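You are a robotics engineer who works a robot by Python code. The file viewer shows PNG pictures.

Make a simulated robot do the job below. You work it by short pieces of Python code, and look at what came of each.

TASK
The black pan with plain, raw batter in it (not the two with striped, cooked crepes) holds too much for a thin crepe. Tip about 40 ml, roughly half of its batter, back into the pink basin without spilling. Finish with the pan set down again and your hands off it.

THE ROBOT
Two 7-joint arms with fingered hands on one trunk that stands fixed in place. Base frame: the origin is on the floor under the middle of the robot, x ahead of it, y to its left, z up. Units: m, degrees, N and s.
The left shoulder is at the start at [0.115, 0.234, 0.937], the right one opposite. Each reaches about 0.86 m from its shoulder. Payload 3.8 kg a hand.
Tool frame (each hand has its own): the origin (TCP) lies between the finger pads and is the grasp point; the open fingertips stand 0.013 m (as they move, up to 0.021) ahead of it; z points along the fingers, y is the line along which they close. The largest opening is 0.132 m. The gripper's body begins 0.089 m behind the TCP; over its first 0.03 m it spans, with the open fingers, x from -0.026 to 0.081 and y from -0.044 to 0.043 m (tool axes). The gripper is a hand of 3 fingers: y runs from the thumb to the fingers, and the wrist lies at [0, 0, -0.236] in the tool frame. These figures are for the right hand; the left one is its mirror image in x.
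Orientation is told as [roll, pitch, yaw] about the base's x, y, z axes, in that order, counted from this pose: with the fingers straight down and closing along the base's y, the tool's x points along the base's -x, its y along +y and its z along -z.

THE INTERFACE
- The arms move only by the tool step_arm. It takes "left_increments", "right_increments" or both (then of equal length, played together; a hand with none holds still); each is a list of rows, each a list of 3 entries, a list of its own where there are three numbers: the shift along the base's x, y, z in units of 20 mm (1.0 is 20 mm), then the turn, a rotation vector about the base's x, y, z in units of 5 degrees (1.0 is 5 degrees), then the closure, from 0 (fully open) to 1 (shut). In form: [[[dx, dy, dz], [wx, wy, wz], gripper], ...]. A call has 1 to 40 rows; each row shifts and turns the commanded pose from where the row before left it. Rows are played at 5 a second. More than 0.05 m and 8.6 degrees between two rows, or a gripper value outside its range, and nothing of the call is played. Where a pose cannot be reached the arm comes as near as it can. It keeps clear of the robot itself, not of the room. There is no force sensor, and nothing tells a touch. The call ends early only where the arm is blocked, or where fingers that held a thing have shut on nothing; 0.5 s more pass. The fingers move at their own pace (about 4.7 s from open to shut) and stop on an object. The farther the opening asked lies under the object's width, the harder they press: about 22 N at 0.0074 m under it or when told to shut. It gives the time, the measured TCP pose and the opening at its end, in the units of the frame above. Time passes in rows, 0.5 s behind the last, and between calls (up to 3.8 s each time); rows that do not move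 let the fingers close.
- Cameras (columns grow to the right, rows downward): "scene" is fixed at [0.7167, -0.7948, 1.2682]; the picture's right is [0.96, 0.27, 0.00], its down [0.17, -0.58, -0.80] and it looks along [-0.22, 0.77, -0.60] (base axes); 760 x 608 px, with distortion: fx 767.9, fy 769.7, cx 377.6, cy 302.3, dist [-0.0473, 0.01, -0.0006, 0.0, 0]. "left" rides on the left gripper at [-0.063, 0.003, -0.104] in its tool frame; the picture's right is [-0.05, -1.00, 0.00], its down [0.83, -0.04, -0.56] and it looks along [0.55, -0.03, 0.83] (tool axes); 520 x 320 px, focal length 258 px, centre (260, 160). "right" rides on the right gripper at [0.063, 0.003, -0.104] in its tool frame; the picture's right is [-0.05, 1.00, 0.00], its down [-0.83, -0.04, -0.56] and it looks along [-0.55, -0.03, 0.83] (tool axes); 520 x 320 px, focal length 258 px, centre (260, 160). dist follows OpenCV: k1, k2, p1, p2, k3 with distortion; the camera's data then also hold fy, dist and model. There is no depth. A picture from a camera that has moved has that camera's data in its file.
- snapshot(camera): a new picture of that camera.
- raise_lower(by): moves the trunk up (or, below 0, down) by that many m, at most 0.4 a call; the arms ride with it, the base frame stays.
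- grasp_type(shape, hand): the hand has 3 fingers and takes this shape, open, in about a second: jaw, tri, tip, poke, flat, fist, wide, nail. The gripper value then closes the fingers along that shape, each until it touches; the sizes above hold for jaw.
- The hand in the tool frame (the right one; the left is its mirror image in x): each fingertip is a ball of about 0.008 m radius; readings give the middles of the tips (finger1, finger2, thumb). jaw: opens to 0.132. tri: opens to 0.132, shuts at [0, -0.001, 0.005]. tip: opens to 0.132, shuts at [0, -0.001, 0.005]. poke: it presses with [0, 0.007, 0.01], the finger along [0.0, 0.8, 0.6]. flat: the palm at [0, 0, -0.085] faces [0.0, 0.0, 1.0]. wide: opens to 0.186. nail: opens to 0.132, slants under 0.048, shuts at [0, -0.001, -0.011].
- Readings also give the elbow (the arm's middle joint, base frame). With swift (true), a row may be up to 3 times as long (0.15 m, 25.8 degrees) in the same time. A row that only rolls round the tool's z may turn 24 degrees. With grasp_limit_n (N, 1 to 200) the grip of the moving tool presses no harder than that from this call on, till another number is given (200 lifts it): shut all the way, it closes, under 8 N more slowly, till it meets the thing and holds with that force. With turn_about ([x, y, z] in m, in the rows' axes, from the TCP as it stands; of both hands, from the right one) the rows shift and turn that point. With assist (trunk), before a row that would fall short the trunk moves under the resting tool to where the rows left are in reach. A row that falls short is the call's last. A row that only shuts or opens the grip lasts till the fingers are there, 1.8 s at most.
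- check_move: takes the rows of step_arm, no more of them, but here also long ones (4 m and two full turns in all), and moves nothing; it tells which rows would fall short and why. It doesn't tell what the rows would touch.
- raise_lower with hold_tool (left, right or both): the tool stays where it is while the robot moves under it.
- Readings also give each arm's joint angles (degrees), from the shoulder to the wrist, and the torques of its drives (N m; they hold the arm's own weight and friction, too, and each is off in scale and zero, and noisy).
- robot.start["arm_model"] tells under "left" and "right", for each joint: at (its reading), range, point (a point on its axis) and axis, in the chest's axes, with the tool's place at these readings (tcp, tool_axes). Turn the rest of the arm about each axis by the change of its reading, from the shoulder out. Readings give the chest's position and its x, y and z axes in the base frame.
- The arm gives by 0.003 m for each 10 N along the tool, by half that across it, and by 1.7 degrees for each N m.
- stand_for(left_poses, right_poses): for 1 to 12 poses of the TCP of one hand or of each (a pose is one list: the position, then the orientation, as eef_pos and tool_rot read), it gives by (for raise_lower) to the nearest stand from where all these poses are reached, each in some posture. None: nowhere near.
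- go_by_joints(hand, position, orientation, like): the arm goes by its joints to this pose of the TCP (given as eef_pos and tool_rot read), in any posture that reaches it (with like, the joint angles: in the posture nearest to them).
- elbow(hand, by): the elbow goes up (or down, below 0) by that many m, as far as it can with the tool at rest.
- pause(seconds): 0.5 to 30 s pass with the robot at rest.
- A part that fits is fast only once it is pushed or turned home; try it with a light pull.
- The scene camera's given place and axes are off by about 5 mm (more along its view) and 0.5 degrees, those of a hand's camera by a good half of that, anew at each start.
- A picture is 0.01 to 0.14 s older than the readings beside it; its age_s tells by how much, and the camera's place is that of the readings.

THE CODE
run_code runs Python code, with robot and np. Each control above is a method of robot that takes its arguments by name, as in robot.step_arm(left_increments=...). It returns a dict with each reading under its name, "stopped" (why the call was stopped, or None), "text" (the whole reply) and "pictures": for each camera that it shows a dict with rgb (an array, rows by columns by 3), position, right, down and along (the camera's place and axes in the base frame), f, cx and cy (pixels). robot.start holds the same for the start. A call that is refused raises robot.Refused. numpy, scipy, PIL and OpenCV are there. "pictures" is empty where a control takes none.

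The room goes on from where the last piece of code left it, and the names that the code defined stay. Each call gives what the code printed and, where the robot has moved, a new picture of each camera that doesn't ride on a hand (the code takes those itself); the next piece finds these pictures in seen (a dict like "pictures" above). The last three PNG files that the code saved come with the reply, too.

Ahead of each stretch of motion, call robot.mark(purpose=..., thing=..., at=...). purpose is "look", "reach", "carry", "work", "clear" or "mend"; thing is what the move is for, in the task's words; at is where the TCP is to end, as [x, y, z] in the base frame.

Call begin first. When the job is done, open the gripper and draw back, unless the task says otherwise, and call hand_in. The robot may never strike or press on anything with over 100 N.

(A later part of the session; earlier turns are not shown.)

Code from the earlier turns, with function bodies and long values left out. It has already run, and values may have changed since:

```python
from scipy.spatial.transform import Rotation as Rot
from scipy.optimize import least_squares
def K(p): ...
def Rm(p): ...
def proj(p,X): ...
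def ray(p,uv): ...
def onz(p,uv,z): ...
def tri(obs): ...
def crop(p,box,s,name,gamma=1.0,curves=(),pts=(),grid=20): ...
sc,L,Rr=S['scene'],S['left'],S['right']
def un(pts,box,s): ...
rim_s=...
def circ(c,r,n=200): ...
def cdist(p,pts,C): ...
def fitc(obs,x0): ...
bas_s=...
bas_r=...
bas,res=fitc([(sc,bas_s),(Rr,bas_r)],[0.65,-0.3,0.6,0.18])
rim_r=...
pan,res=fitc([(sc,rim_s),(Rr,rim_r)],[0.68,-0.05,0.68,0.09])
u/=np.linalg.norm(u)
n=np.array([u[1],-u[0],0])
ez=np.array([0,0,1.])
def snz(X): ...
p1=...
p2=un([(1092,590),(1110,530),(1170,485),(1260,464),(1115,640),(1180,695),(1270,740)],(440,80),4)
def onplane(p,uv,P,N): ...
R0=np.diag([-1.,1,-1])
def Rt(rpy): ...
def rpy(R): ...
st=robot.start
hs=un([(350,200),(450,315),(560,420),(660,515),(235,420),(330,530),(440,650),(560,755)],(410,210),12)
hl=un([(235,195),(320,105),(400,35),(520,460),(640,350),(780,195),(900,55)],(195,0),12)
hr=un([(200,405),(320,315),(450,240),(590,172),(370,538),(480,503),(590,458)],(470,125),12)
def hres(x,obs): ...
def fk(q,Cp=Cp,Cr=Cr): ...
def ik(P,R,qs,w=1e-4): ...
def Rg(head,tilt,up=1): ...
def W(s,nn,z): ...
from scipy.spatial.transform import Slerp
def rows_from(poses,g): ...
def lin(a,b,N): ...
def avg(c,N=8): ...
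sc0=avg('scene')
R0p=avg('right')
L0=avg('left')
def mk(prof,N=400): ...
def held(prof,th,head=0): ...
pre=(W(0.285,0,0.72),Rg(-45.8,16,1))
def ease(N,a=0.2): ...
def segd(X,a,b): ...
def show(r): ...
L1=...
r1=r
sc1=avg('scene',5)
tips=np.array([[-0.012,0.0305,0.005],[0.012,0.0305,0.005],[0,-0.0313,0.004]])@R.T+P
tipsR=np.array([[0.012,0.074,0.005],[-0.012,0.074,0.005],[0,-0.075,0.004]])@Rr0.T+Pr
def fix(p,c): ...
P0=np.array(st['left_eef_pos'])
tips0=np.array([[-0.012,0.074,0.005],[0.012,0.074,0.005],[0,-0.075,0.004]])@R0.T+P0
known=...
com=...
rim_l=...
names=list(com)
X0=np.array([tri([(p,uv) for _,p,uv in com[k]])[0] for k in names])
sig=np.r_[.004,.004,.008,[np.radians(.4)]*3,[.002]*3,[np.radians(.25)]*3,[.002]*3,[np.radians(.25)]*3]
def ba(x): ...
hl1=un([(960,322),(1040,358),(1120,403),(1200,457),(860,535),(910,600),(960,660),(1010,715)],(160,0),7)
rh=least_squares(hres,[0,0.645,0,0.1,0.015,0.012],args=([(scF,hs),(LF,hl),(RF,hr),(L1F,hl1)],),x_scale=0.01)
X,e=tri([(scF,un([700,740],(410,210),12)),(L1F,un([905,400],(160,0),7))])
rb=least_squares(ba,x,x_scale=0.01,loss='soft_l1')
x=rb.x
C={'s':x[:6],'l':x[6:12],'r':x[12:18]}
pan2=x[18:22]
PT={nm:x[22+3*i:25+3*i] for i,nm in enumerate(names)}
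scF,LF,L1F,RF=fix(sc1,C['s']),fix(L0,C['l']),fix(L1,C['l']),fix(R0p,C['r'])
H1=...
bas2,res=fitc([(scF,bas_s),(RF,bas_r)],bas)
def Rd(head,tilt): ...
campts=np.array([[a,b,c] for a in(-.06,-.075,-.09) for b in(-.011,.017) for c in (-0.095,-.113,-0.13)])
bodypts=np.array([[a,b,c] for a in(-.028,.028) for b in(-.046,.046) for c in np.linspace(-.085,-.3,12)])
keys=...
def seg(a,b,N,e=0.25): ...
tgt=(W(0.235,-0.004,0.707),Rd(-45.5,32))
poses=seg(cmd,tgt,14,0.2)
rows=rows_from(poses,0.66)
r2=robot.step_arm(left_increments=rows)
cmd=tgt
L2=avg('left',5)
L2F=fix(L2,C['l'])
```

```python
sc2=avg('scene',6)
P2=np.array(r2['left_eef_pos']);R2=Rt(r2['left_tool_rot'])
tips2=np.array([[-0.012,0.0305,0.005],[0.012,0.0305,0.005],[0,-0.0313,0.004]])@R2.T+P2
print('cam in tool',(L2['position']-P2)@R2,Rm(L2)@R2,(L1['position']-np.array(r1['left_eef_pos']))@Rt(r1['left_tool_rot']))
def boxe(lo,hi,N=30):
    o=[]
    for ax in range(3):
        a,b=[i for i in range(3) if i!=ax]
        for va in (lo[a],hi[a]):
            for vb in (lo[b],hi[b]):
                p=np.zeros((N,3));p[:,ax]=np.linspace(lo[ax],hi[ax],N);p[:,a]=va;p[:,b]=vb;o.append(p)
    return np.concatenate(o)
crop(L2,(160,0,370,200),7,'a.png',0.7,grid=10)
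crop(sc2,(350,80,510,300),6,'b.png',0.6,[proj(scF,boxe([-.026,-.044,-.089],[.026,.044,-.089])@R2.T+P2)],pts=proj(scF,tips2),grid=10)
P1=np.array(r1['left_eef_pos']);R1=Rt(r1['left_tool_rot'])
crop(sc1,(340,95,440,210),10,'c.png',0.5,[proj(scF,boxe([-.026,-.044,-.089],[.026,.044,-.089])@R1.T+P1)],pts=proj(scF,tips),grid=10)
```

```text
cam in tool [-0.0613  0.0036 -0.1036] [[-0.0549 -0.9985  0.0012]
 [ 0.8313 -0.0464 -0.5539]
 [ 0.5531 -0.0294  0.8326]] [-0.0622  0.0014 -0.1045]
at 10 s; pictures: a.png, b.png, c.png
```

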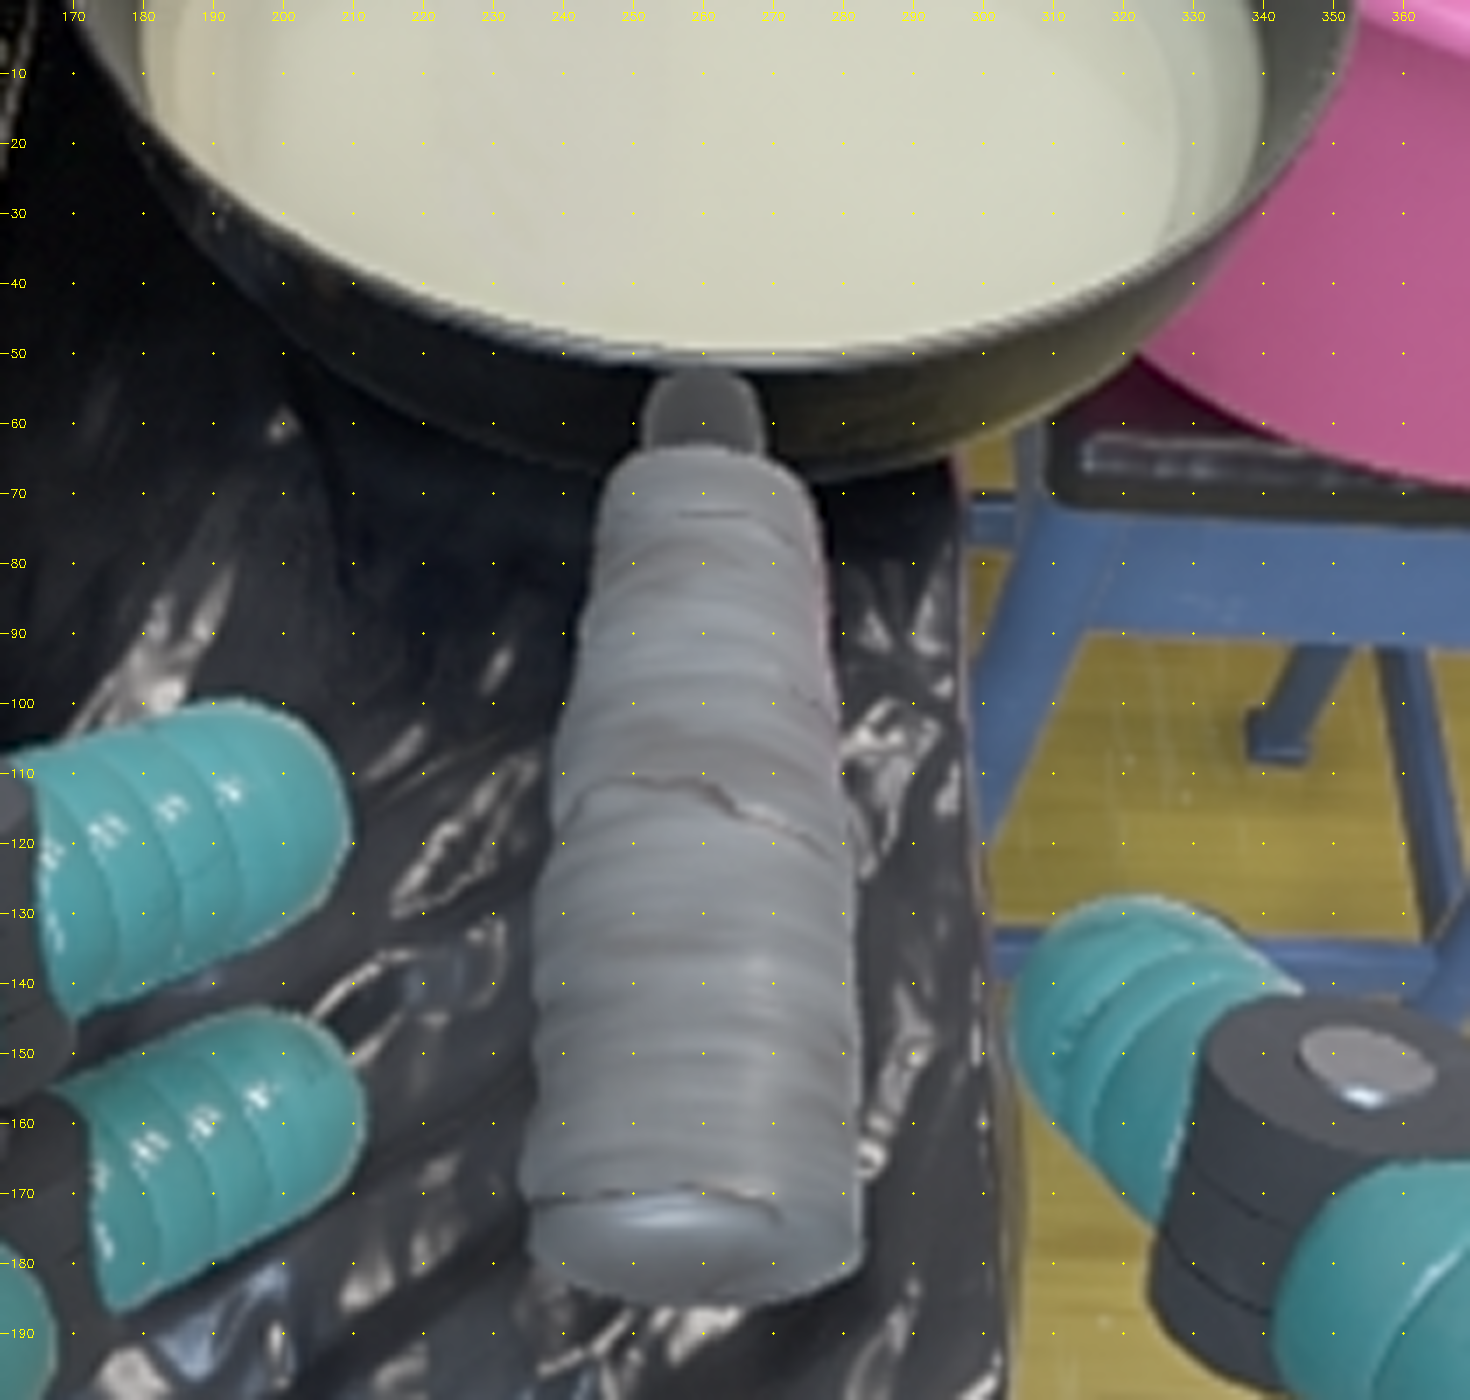

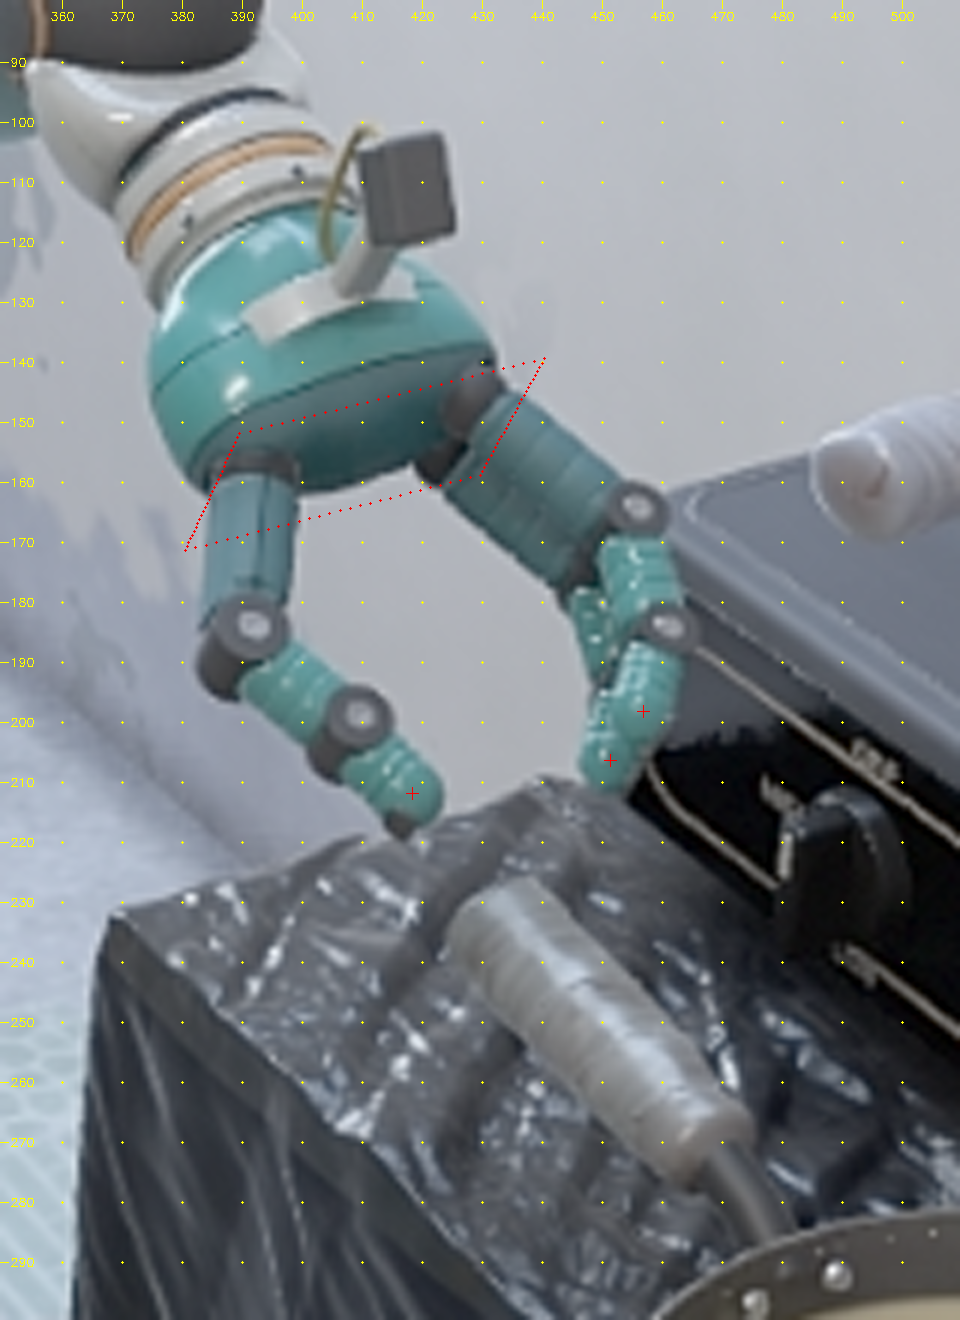

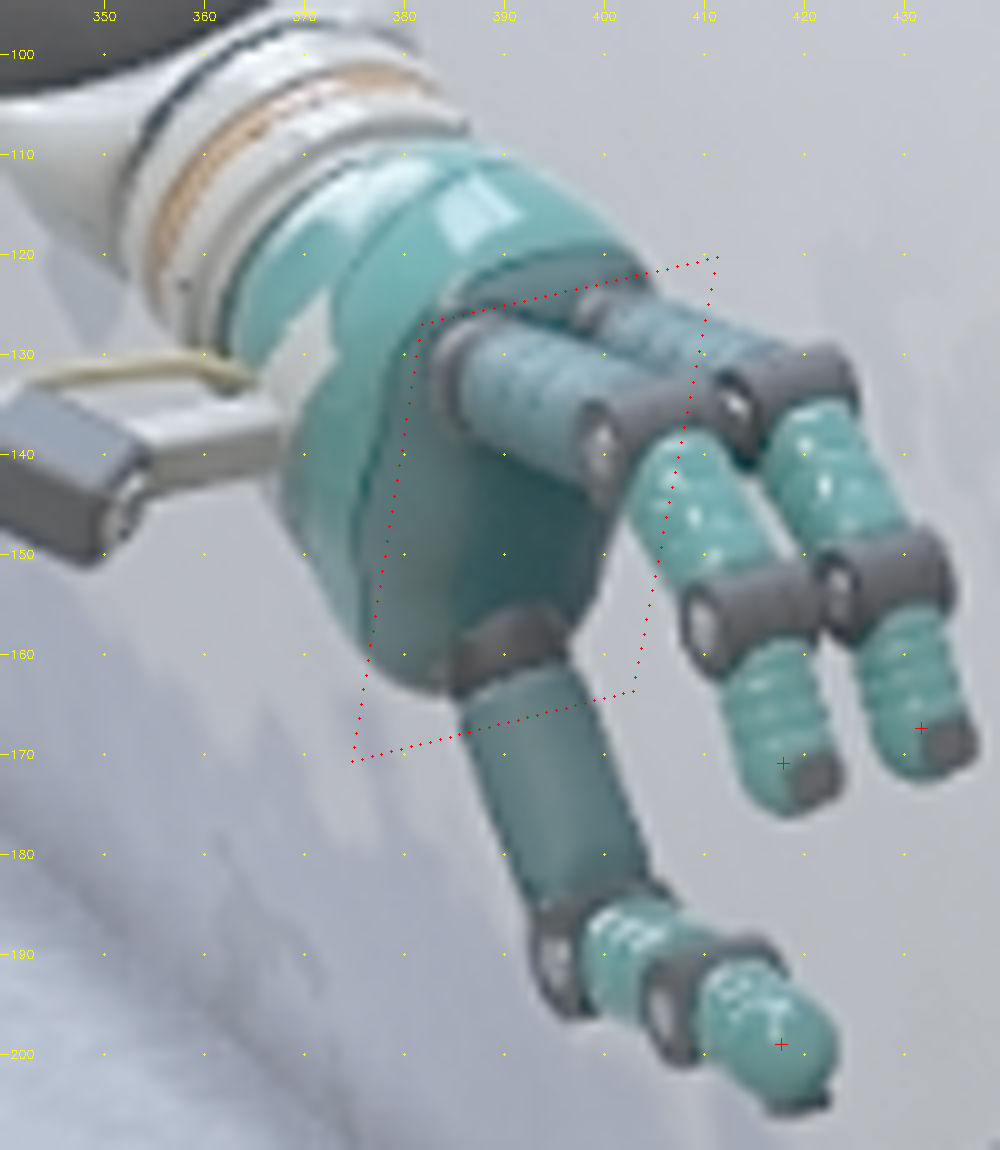

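```python
Mt=Rm(L2)@R2;Mt=Rm({'right':[-0.0524,-0.9986,0.0],'down':[0.8305,-0.0436,-0.5553],'along':[0.5545,-0.0291,0.8317]})
def mount(p,P,R):
    q=dict(p);q['position']=P+R@np.array([-0.063,0.003,-0.104]);q['right'],q['down'],q['along']=Mt@R.T;return q
Lm,L1m,L2m=mount(L0,P0,R0),mount(L1,*pre),mount(L2,*cmd)
def sw(p): return Lm if p is L else L1m if p is L1 else p
known=[(k,sw(p),X,uv) for k,p,X,uv in known]+[('s',sc,tips2[[2]],un([(414,795)],(350,80),6))]
com={nm:[(k,sw(p),uv) for k,p,uv in v] for nm,v in com.items()}
com['OFF'].append(('l',L2m,un([240,388],(0,0),3)))
rim_l2=un([(78,15),(130,105),(220,205),(350,290),(520,348),(760,366),(950,343),(1120,285),(1250,195),(1335,80)],(160,0),7)
sig[9:12]=np.radians(.35)
def ba(x):
    C={'s':x[:6],'l':x[6:12],'r':x[12:18]};o=[x[:18]/sig]
    for k,p,X,uv in known:o.append(((proj(fix(p,C[k]),X)-uv)/(0.6 if k=='s' else 1.5)).ravel())
    for i,nm in enumerate(names):
        for k,p,uv in com[nm]:o.append((proj(fix(p,C[k]),x[22+3*i:25+3*i])[0]-uv)/0.8)
    for k,p,pts in [('s',sc,rim_s),('r',Rr,rim_r),('l',L1m,rim_l),('l',L2m,rim_l2)]:o.append(cdist(fix(p,C[k]),pts,circ(x[18:21],x[21]))/0.8)
    return np.concatenate(o)
rb=least_squares(ba,x,x_scale=0.01,loss='soft_l1');x=rb.x;xba=x.copy()
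C={'s':x[:6],'l':x[6:12],'r':x[12:18]};print(C);print(rb.fun.round(1));pan2=x[18:22];print('pan',pan2,snz(pan2[:3]))
PT={nm:x[22+3*i:25+3*i] for i,nm in enumerate(names)};print({k:snz(v)[0].round(4).tolist() for k,v in PT.items()})
scF,LF,L1F,L2F,RF=fix(sc1,C['s']),fix(Lm,C['l']),fix(L1m,C['l']),fix(L2m,C['l']),fix(R0p,C['r'])
hl2=un([(600,500),(585,620),(555,770),(535,920),(535,1080),(522,1180),(818,520),(832,650),(843,770),(856,900),(860,1080),(863,1200)],(160,0),7)
def hres2(x,obs):
    n0,z0,yaw,pit,a,b,k1,k2=x
    d=np.cos(pit)*(np.cos(yaw)*u+np.sin(yaw)*n)+np.sin(pit)*ez
    e1=np.cross(d,ez);e1/=np.linalg.norm(e1);e2=np.cross(e1,d)
    Cc=W(0.185,n0,z0); out=[]
    for p,pts in obs:
        for r in ray(p,pts):
            m=np.cross(r,d);m/=np.linalg.norm(m)
            t=np.linalg.lstsq(np.c_[d,-r],p['position']-Cc,rcond=None)[0][0]/0.05
            out.append(abs((Cc-p['position'])@m)-np.hypot(a*(m@e1),b*(m@e2))*(1+k1*t+k2*t*t))
    return np.array(out)*1000
rh=least_squares(hres2,[0,0.645,0,0.1,0.015,0.012,0,0],args=([(scF,hs),(LF,hl),(RF,hr),(L1F,hl1),(L2F,hl2)],),x_scale=0.01);print(rh.x,np.degrees(rh.x[2:4]),rh.fun.round(1))
n0,z0,yaw,pit=rh.x[:4];hd=np.cos(pit)*(np.cos(yaw)*u+np.sin(yaw)*n)+np.sin(pit)*ez;he1=np.cross(hd,ez);he1/=np.linalg.norm(he1);he2=np.cross(he1,hd);hC=W(0.185,n0,z0)
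print('corners L2',snz(onplane(L2F,un([(603,487),(808,490),(528,1245),(862,1252)],(160,0),7),hC,he2)))
print('corners L0',snz(onplane(LF,un([(200,265),(425,532)],(195,0),12),hC,he2)))
def ring(s):
    t=(s-.185)/.05;k=1+rh.x[6]*t+rh.x[7]*t*t;a=np.linspace(0,6.28,50)[:,None];return hC+hd*(s-.185)+k*(rh.x[4]*np.cos(a)*he1+rh.x[5]*np.sin(a)*he2)
rg=[ring(0.133),ring(0.185),ring(0.233)]
crop(L2F,(210,40,310,200),7,'a.png',0.7,[proj(L2F,g) for g in rg],grid=0)
crop(L1F,(260,30,360,130),9,'b.png',0.7,[proj(L1F,g) for g in rg],grid=0)
crop(scF,(410,210,510,310),9,'c.png',0.7,[proj(scF,g) for g in rg],grid=0)
```

```text
{'s': array([-0.001 , -0.0036, -0.006 ,  0.0034, -0.0052,  0.0026]), 'l': array([-0.    ,  0.0004, -0.    , -0.0033,  0.006 , -0.0004]), 'r': array([ 0.0024,  0.0003, -0.0018,  0.0021,  0.0031, -0.0004])}
[-0.3 -0.9 -0.8  0.5 -0.7  0.4 -0.   0.2 -0.  -0.5  1.  -0.1  1.2  0.1 -0.9  0.5  0.7 -0.1  0.2  0.3  0.3 -0.1 -0.  -1.5 -0.3 -1.   1.  -0.2 -0.1  0.5 -0.1
  0.7 -1.2  0.4 -0.9 -0.5  0.5 -1.8  0.5 -0.   0.6  0.3 -0.4 -0.5  0.  -0.1  0.1 -0.1  0.1 -0.2  0.1 -0.1  0.3  0.9 -0.8 -2.2 -0.4  0.8 -0.   0.1 -0.   0.
  0.2 -0.4  0.4 -0.4  0.2  0.1 -0.   0.2  0.5  0.   0.   0.2  0.2  0.1 -0.   0.3  0.  -0.1 -0.1 -0.1 -0.1  0.3  0.3  0.4  0.6 -0.3 -1.  -1.2  0.  -0.1  0.1
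 -0.1  0.3 -0.3 -1.1 -0.4 -0.4 -0.   0.5  0.9  1.5  0.2 -0.4 -0.2 -0.3 -0.3 -0.2 -0.  -0.6  0.2  0.8  0.6  1.5  1.2  0.4 -0.2 -1.4 -0.3  1.2  1.3  0.7  0.6
  0.5  1.1  1.3 -0.2 -0.1 -0.5  0.4  1.1  1.3  1.1 -1.4 -1.4  0.2  1.5  1.5 -0.1 -0.6 -0.8 -0.9 -0. ]
pan [0.6787 0.0199 0.6417 0.0983] [[ 0.0062 -0.0026  0.6417]]
{'bottle': [-0.1488, 0.035, 0.8319], 'mark': [0.2183, 0.0709, 0.6653], 'OFF': [0.2182, 0.0967, 0.6845], 'HIGH': [0.2555, 0.0959, 0.6547], 'ardimy': [-0.0002, 0.1003, 0.6547], 'corner': [0.3678, -0.0465, 0.5998], 'panel': [0.3243, 0.0934, 0.6964], 'red': [0.5078, -0.0805, 0.4228], 'bolt': [-0.0788, -0.044, 0.5868], 'topc': [-0.2635, 0.1053, 0.6938], 'ladle': [-0.1755, -0.2803, 0.5049], 'h2': [-0.0498, 0.0685, 0.8016]}
[-0.0056  0.6534  0.0039  0.0581  0.0157  0.0134  0.0915 -0.0766] [0.2212 3.3311] [ 0.5 -1.3 -0.7  0.4 -0.9  0.3  1.6  1.3  0.9  0.8 -0.1 -1.  -0.5 -1.2 -2.  -1.8 -0.1 -0.2 -1.4 -0.6  0.9  1.4  1.7  1.4  1.   0.3 -0.5 -0.2  0.1  0.2  0.
 -0.6  0.3  0.5 -1.1 -0.6 -0.8 -0.4 -0.   0.7  0.7  1. ]
corners L2 [[ 0.1344  0.0072  0.6505]
 [ 0.1328 -0.0172  0.6504]
 [ 0.2322  0.0089  0.6562]
 [ 0.2313 -0.0224  0.6561]]
corners L0 [[ 0.2355  0.0097  0.6564]
 [ 0.2359 -0.0191  0.6564]]
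at 10 s; pictures: a.png, b.png, c.png
```

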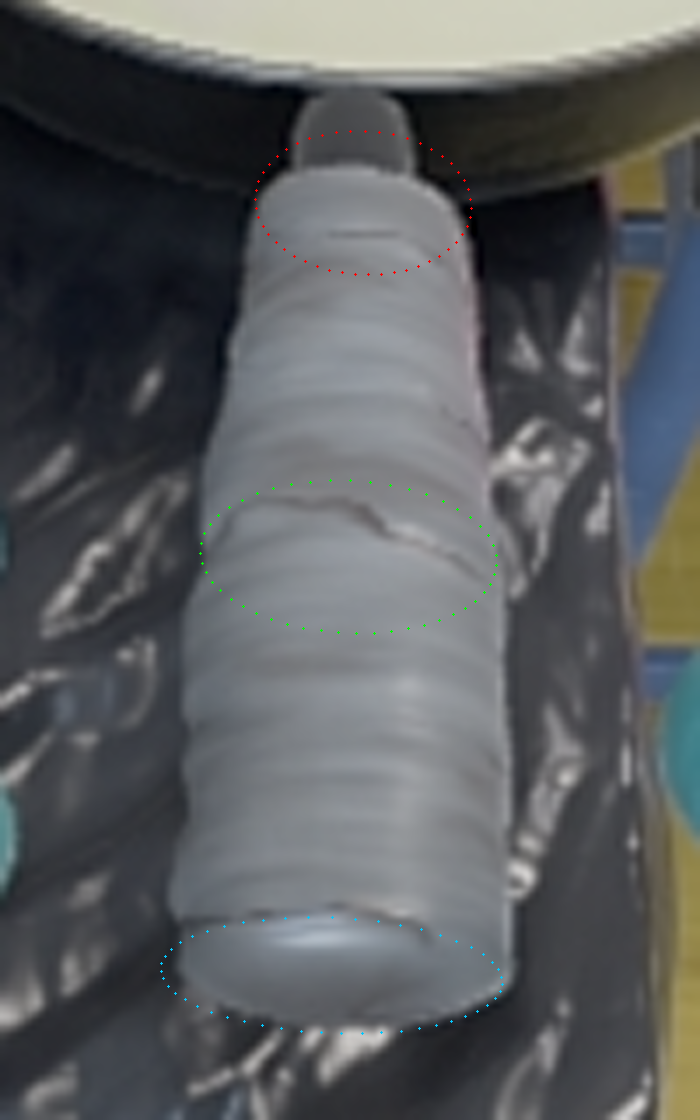

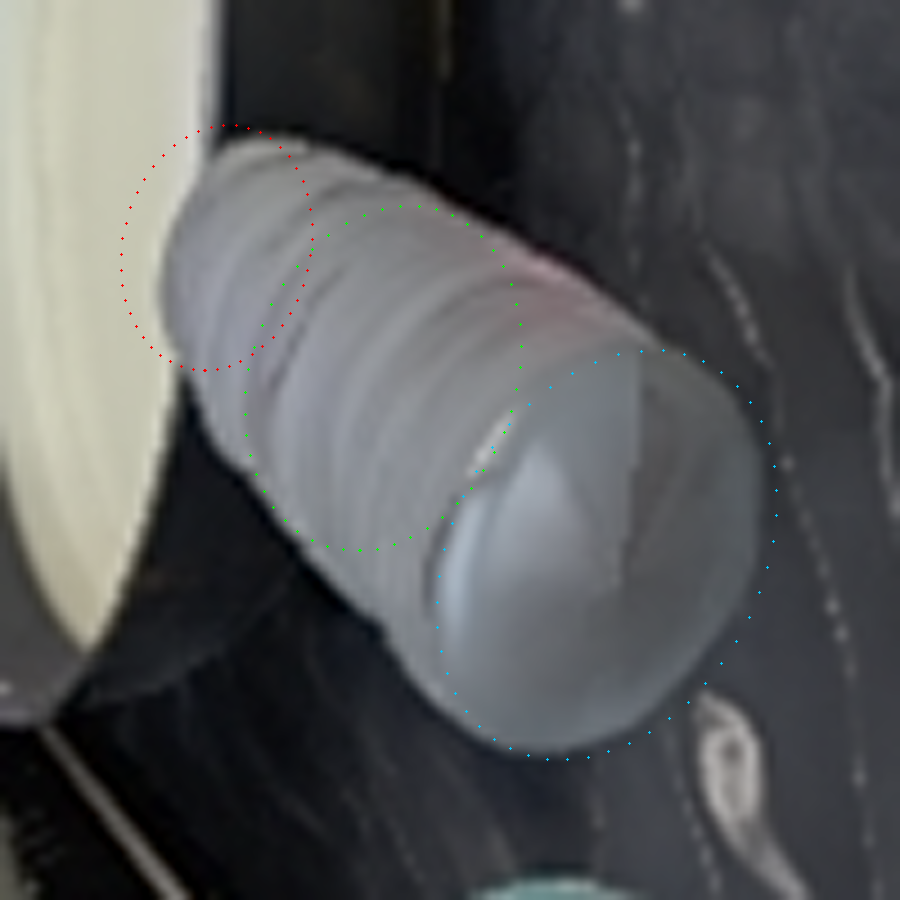

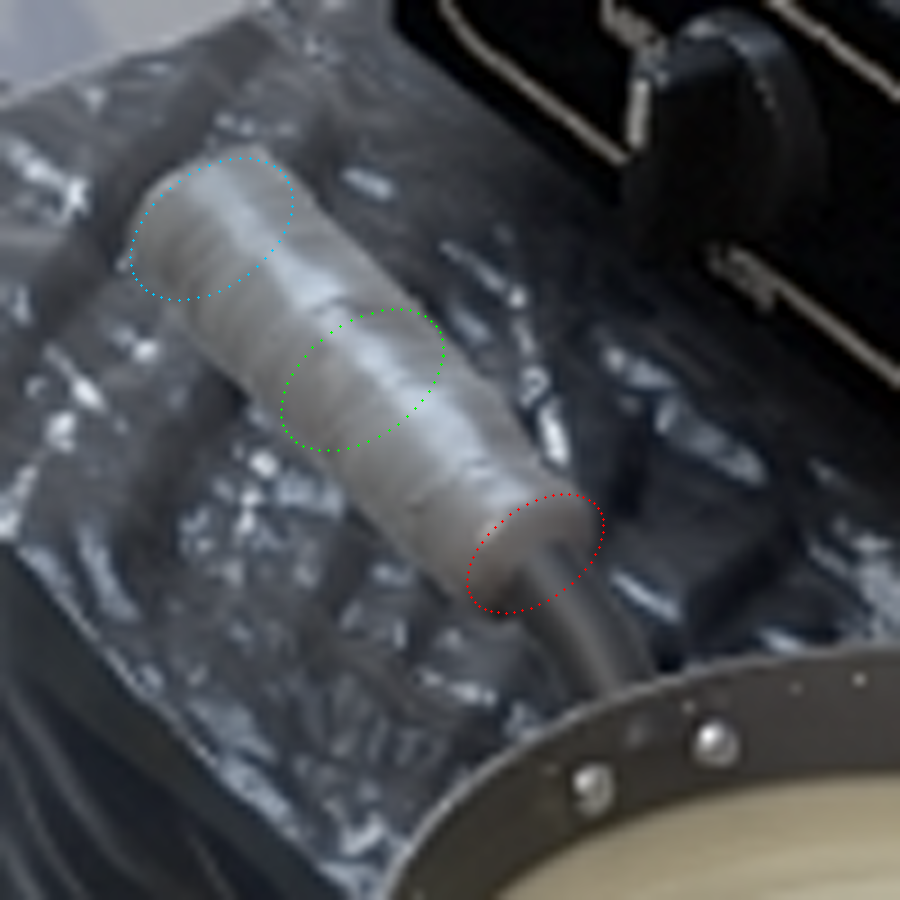

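```python
def bez(cp,Ra,Rb,N,e=0.25):
    cp=np.array(cp,float);tt=np.linspace(0,1,400)
    def B(t):
        c=cp.copy()
        while len(c)>1:c=c[:-1]*(1-t)+c[1:]*t
        return c[0]
    pts=np.array([B(t) for t in tt]);sl=np.r_[0,np.cumsum(np.linalg.norm(np.diff(pts,axis=0),axis=1))];sl/=sl[-1]
    s=Slerp([0,1],Rot.from_matrix([Ra,Rb]))
    return [(B(np.interp(t,sl,tt)),s(min(t,1)).as_matrix()) for t in ease(N,e)]
G=(W(0.130,-0.007,0.643),Rd(-45,30.5))
poses=bez([cmd[0],W(0.18,-0.007,0.692),W(0.130,-0.007,0.685),G[0]],cmd[1],G[1],13,0.35)
print(np.array([segd(p+np.r_[campts,bodypts]@r.T,*H1).min()-0.012 for p,r in poses]).round(3))
robot.mark(purpose='reach',thing='the black pan with raw batter',at=G[0].tolist())
r3=robot.step_arm(left_increments=rows_from(poses,0.68));show(r3);cmd=G
def hand(N=4): return fix(mount(avg('left',N),*cmd),C['l'])
def scene(N=6): return fix(avg('scene',N),C['s'])
L3=hand();sc3=scene()
crop(L3,(0,0,520,320),3,'a.png',0.7,[proj(L3,circ(pan2[:3],pan2[3]))])
crop(sc3,(390,130,620,400),5,'b.png',0.6,[proj(sc3,circ(pan2[:3],pan2[3]))])
```

```text
[0.101 0.1   0.095 0.087 0.076 0.062 0.048 0.036 0.026 0.021 0.023 0.027 0.029 0.03 ]
None {'t': 12.9, 'left_eef_pos': [0.5896, 0.1054, 0.643], 'left_tool_rot': [-0.6, -59.4, -44.5], 'left_finger_gap': 0.0415, 'left_fingertips': [[-0.0121, 0.0292, 0.006], [0.012, 0.0281, 0.0053], [-0.0002, -0.0307, 0.0037]], 'left_joint angles': [48.4, 44.1, -14.1, 115.6, 49.5, -50.5, 85.7], 'left_joint torques': [6.09, 5.62, 3.58, 4.6, -0.01, 1.22, 0.07], 'left_elbow': [0.2209, 0.4259, 0.6823], 'chest position': [0.0681, -0.0002, 0.9364]}
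at 13 s; pictures: scene, a.png, b.png
```

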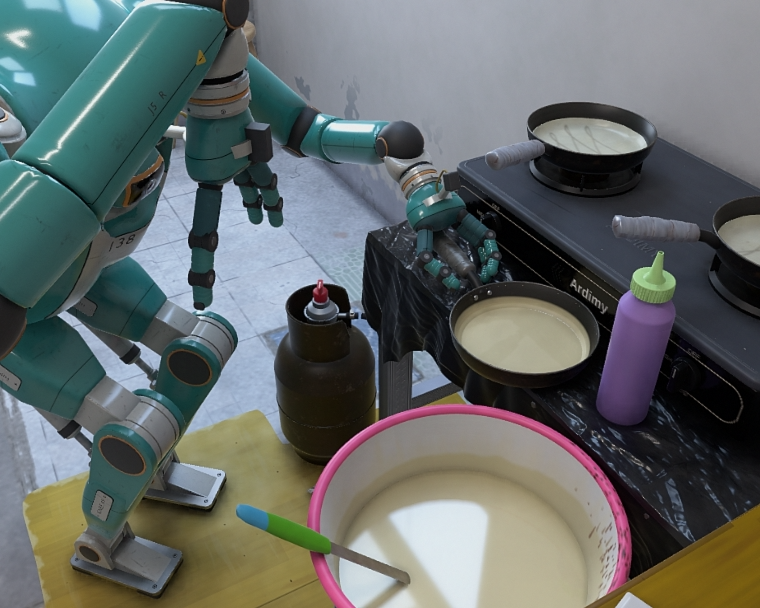

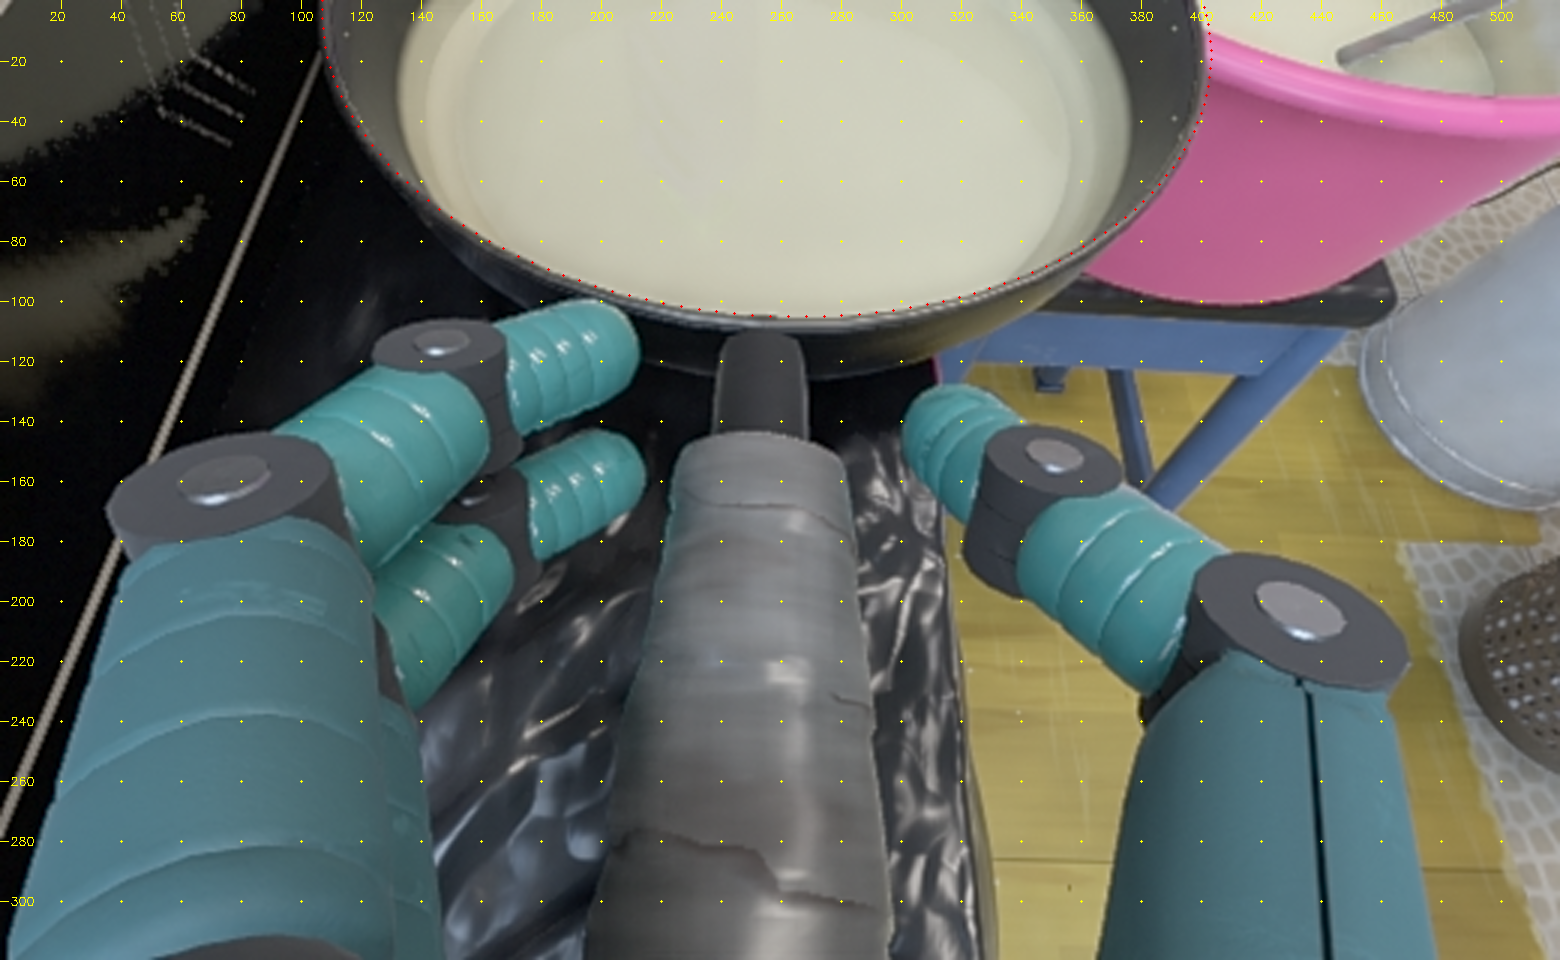

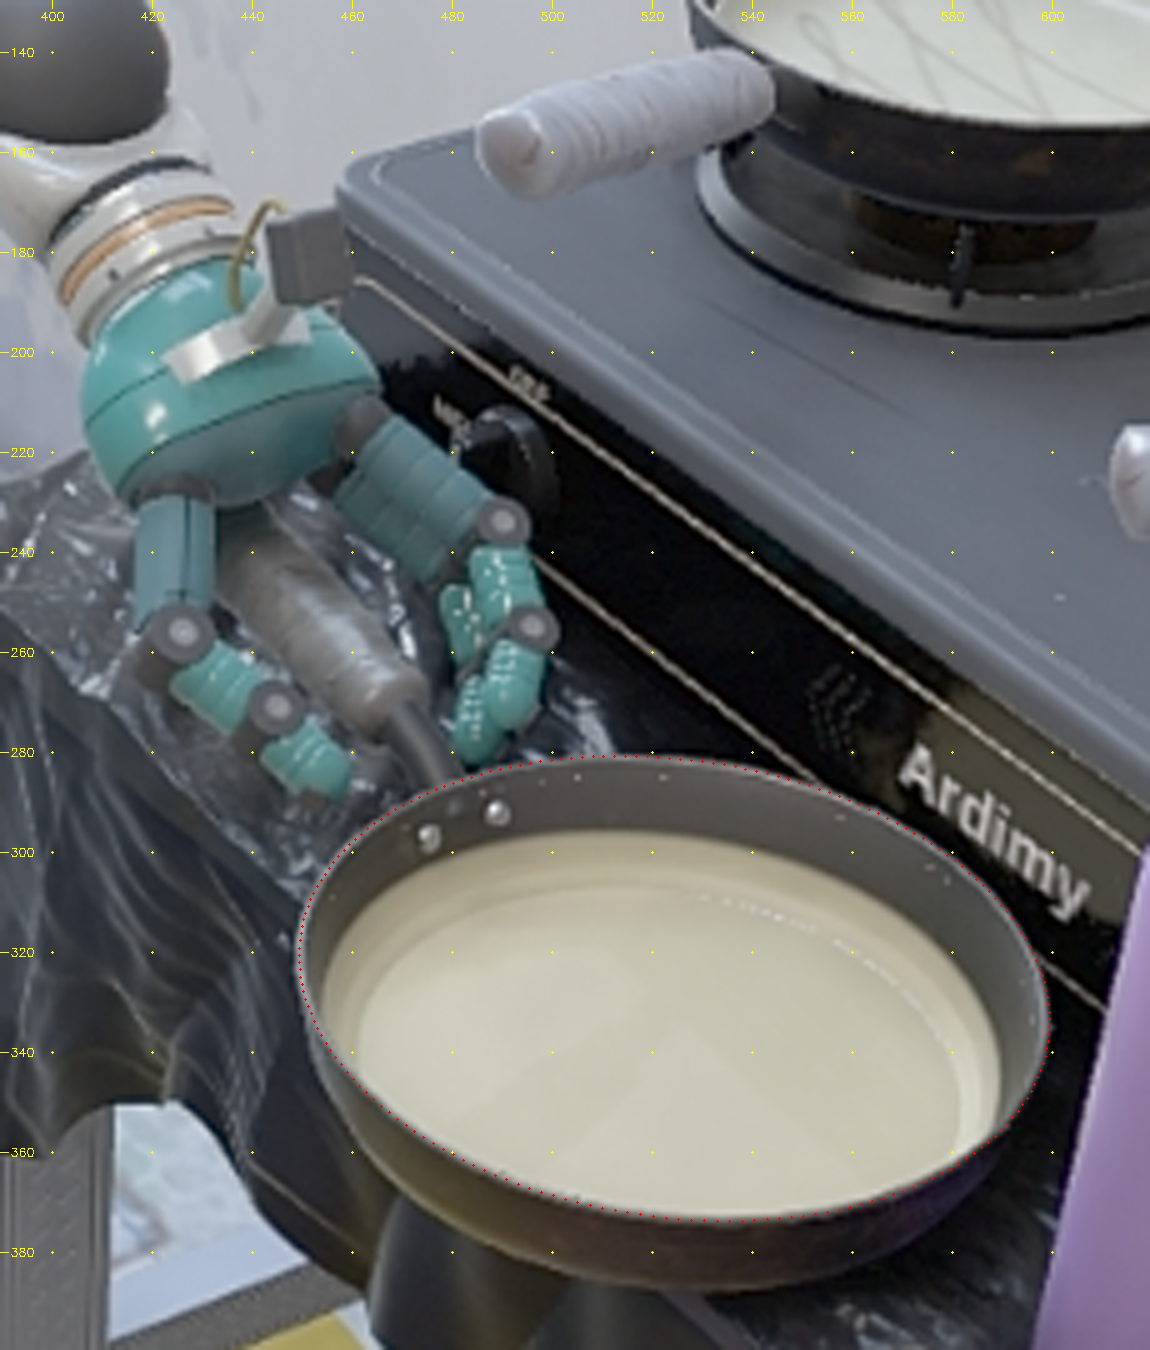

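```python
def tool(X,pose=None):
    pose=pose or cmd;return (np.array(X)-pose[0])@pose[1]
X,e=tri([(scF,un([705,738],(410,210),12)),(L3,un([760,462],(0,0),3))]);print('front',snz(X),tool(X),e)
print('rear top',tool(W(0.233,-0.006,0.669)))
X,e=tri([(L2F,un([700,787],(160,0),7)),(L3,un([738,849],(0,0),3)),(scF,un([435,402],(410,210),12))]);print('crack',snz(X),tool(X),e)
def enh(p,box,s,name,lo=150,hi=215,**k):
    g=np.clip((p['rgb']-lo)/(hi-lo),0,1)*255;crop(g,box,s,name,1,**k)
print(L3['rgb'][50,250],sc3['rgb'][340,520])
enh(L3,(100,0,410,125),5,'a.png',110,205,grid=10)
enh(sc0,(440,275,610,395),9,'b.png',80,200,grid=10)
crop(sc0,(440,275,610,395),9,'c.png',0.45,grid=10)
```

```text
front [[ 0.1363 -0.0049  0.6482]] [-0.0013  0.0022 -0.008 ] [array([-0.,  0.]), array([-0., -0.])]
rear top [ 0.0299  0.0025 -0.1019]
crack [[ 0.1889 -0.0066  0.6673]] [ 0.0089  0.0012 -0.0631] [array([2. , 1.5]), array([6., 4.]), array([ 2.5, -0.3])]
[185.5  184.25 164.75] [173.     170.3333 147.5   ]
at 13 s; pictures: a.png, b.png, c.png
```

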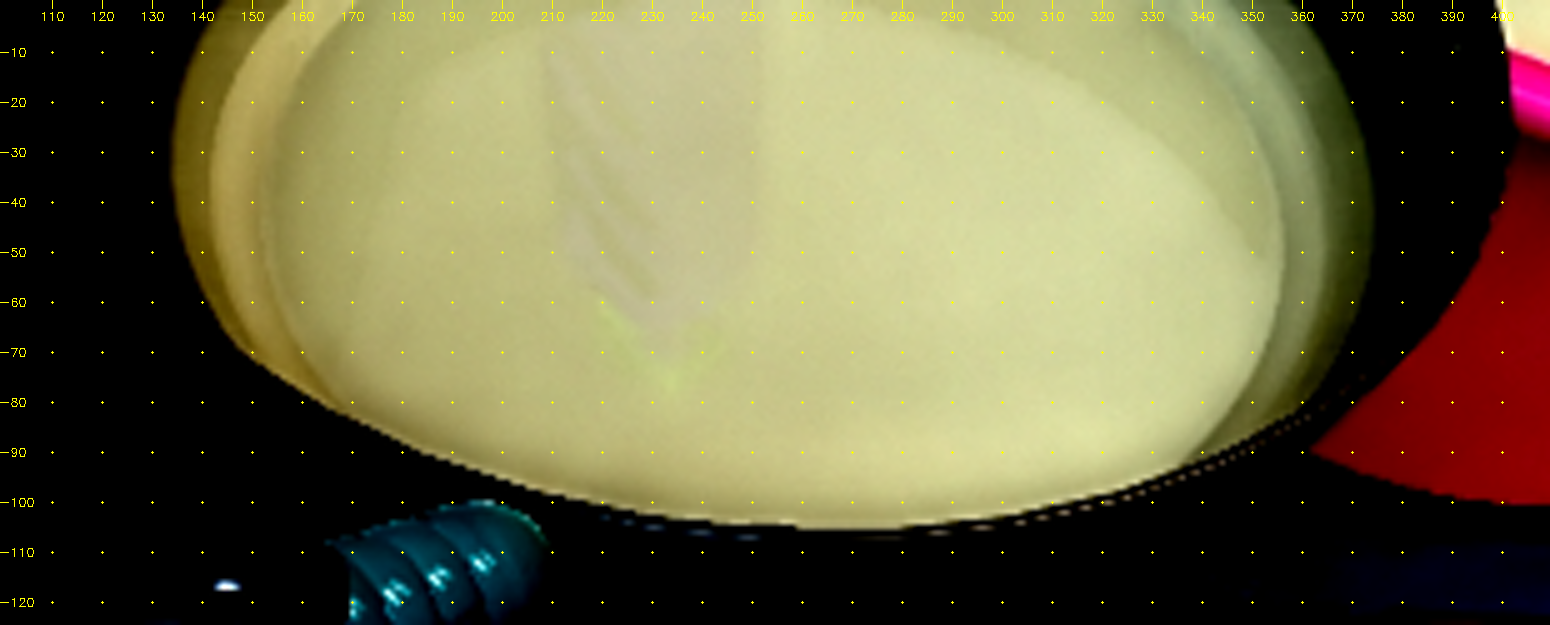

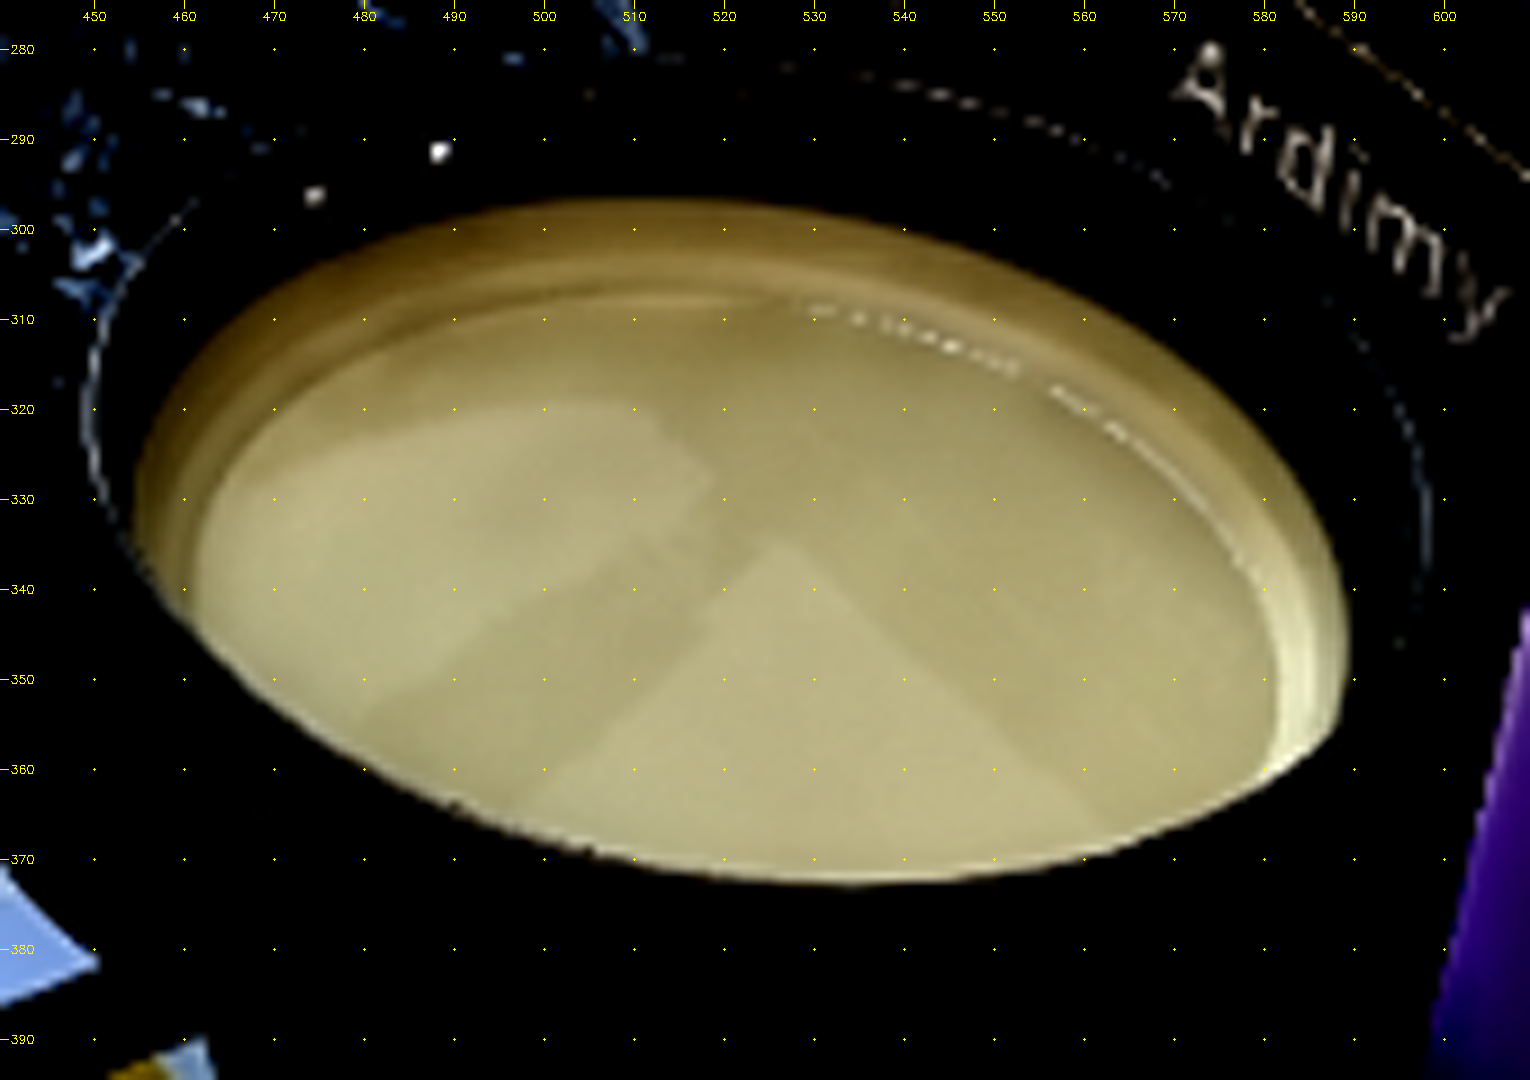

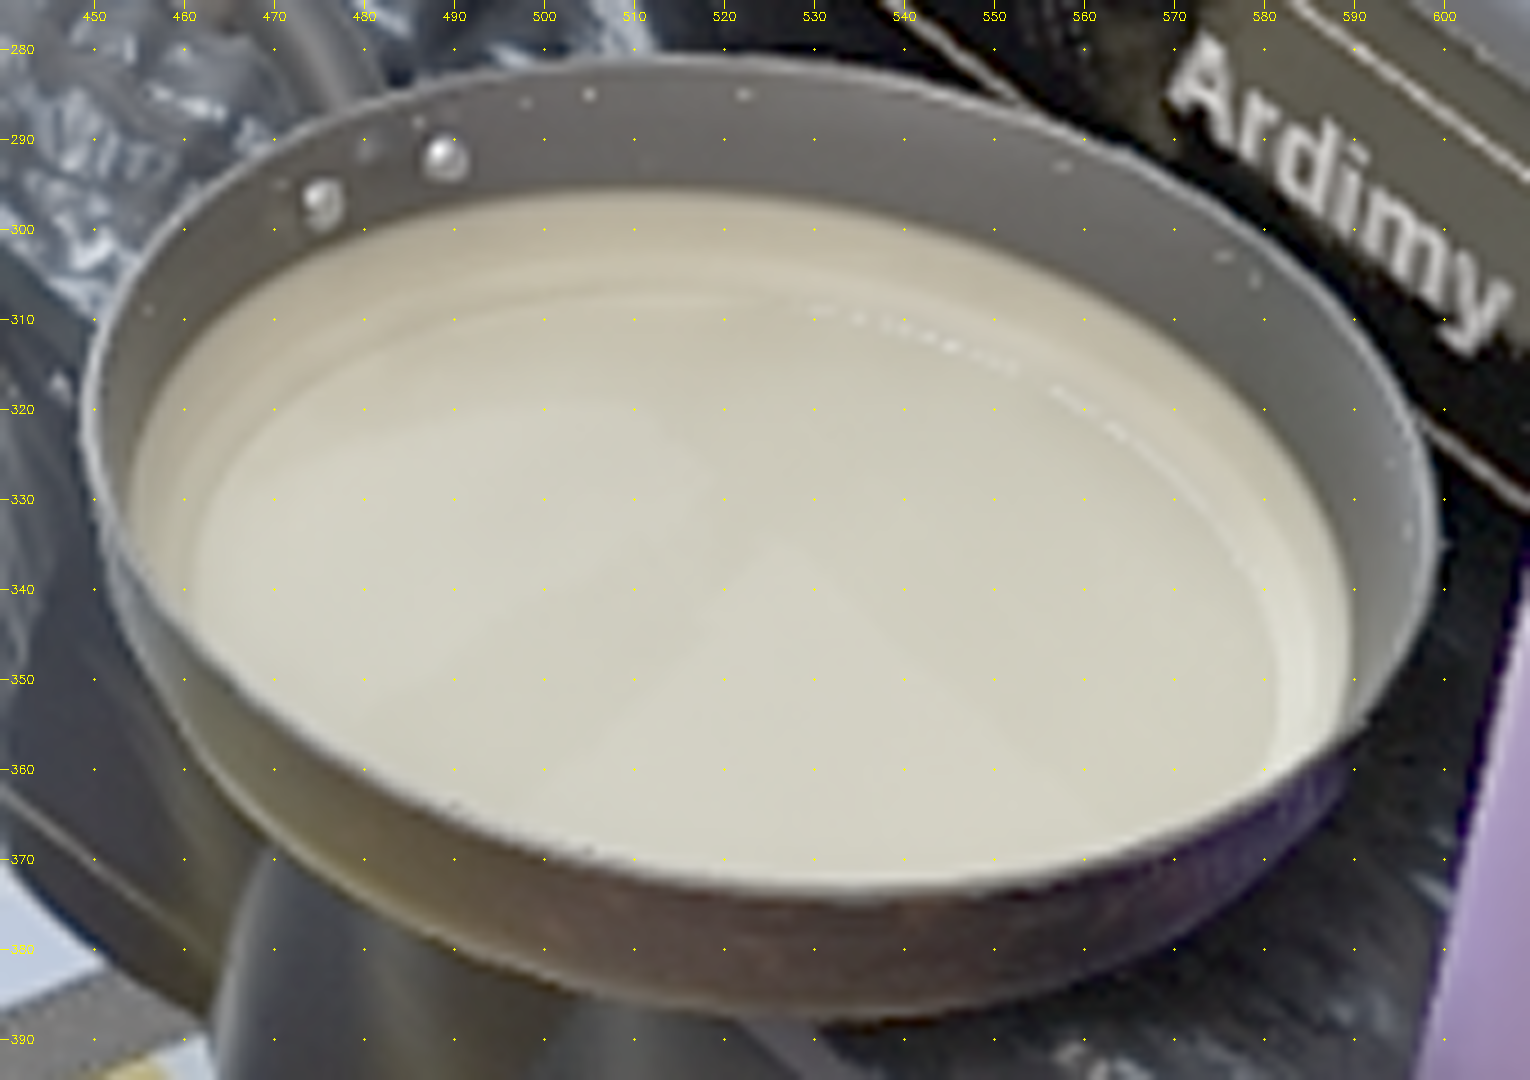

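```python
Z=[0,0,0]
robot.mark(purpose='reach',thing='the black pan with raw batter',at=G[0].tolist())
r4=robot.step_arm(left_increments=[[Z,Z,1.0],[Z,Z,1.0]]);show(r4)
L4=hand();sc4=scene()
crop(L4,(0,0,520,320),3,'a.png',0.7,[proj(L4,circ(pan2[:3],pan2[3]))])
crop(sc4,(390,130,620,400),5,'b.png',0.6,[proj(sc4,circ(pan2[:3],pan2[3]))])
```

```text
None {'t': 15.0, 'left_eef_pos': [0.5899, 0.1061, 0.6425], 'left_tool_rot': [-0.7, -59.6, -44.3], 'left_finger_gap': 0.0123, 'left_fingertips': [[-0.0119, 0.0087, 0.0028], [0.0111, 0.0108, 0.0037], [0.0007, -0.0111, 0.0021]], 'left_joint angles': [48.3, 44.0, -14.1, 115.5, 49.4, -50.3, 85.8], 'left_joint torques': [6.81, 5.49, 4.16, 4.57, 0.15, 1.4, -0.03], 'left_elbow': [0.2161, 0.4254, 0.6821], 'chest position': [0.0682, -0.0002, 0.9364]}
at 15 s; pictures: scene, a.png, b.png
```

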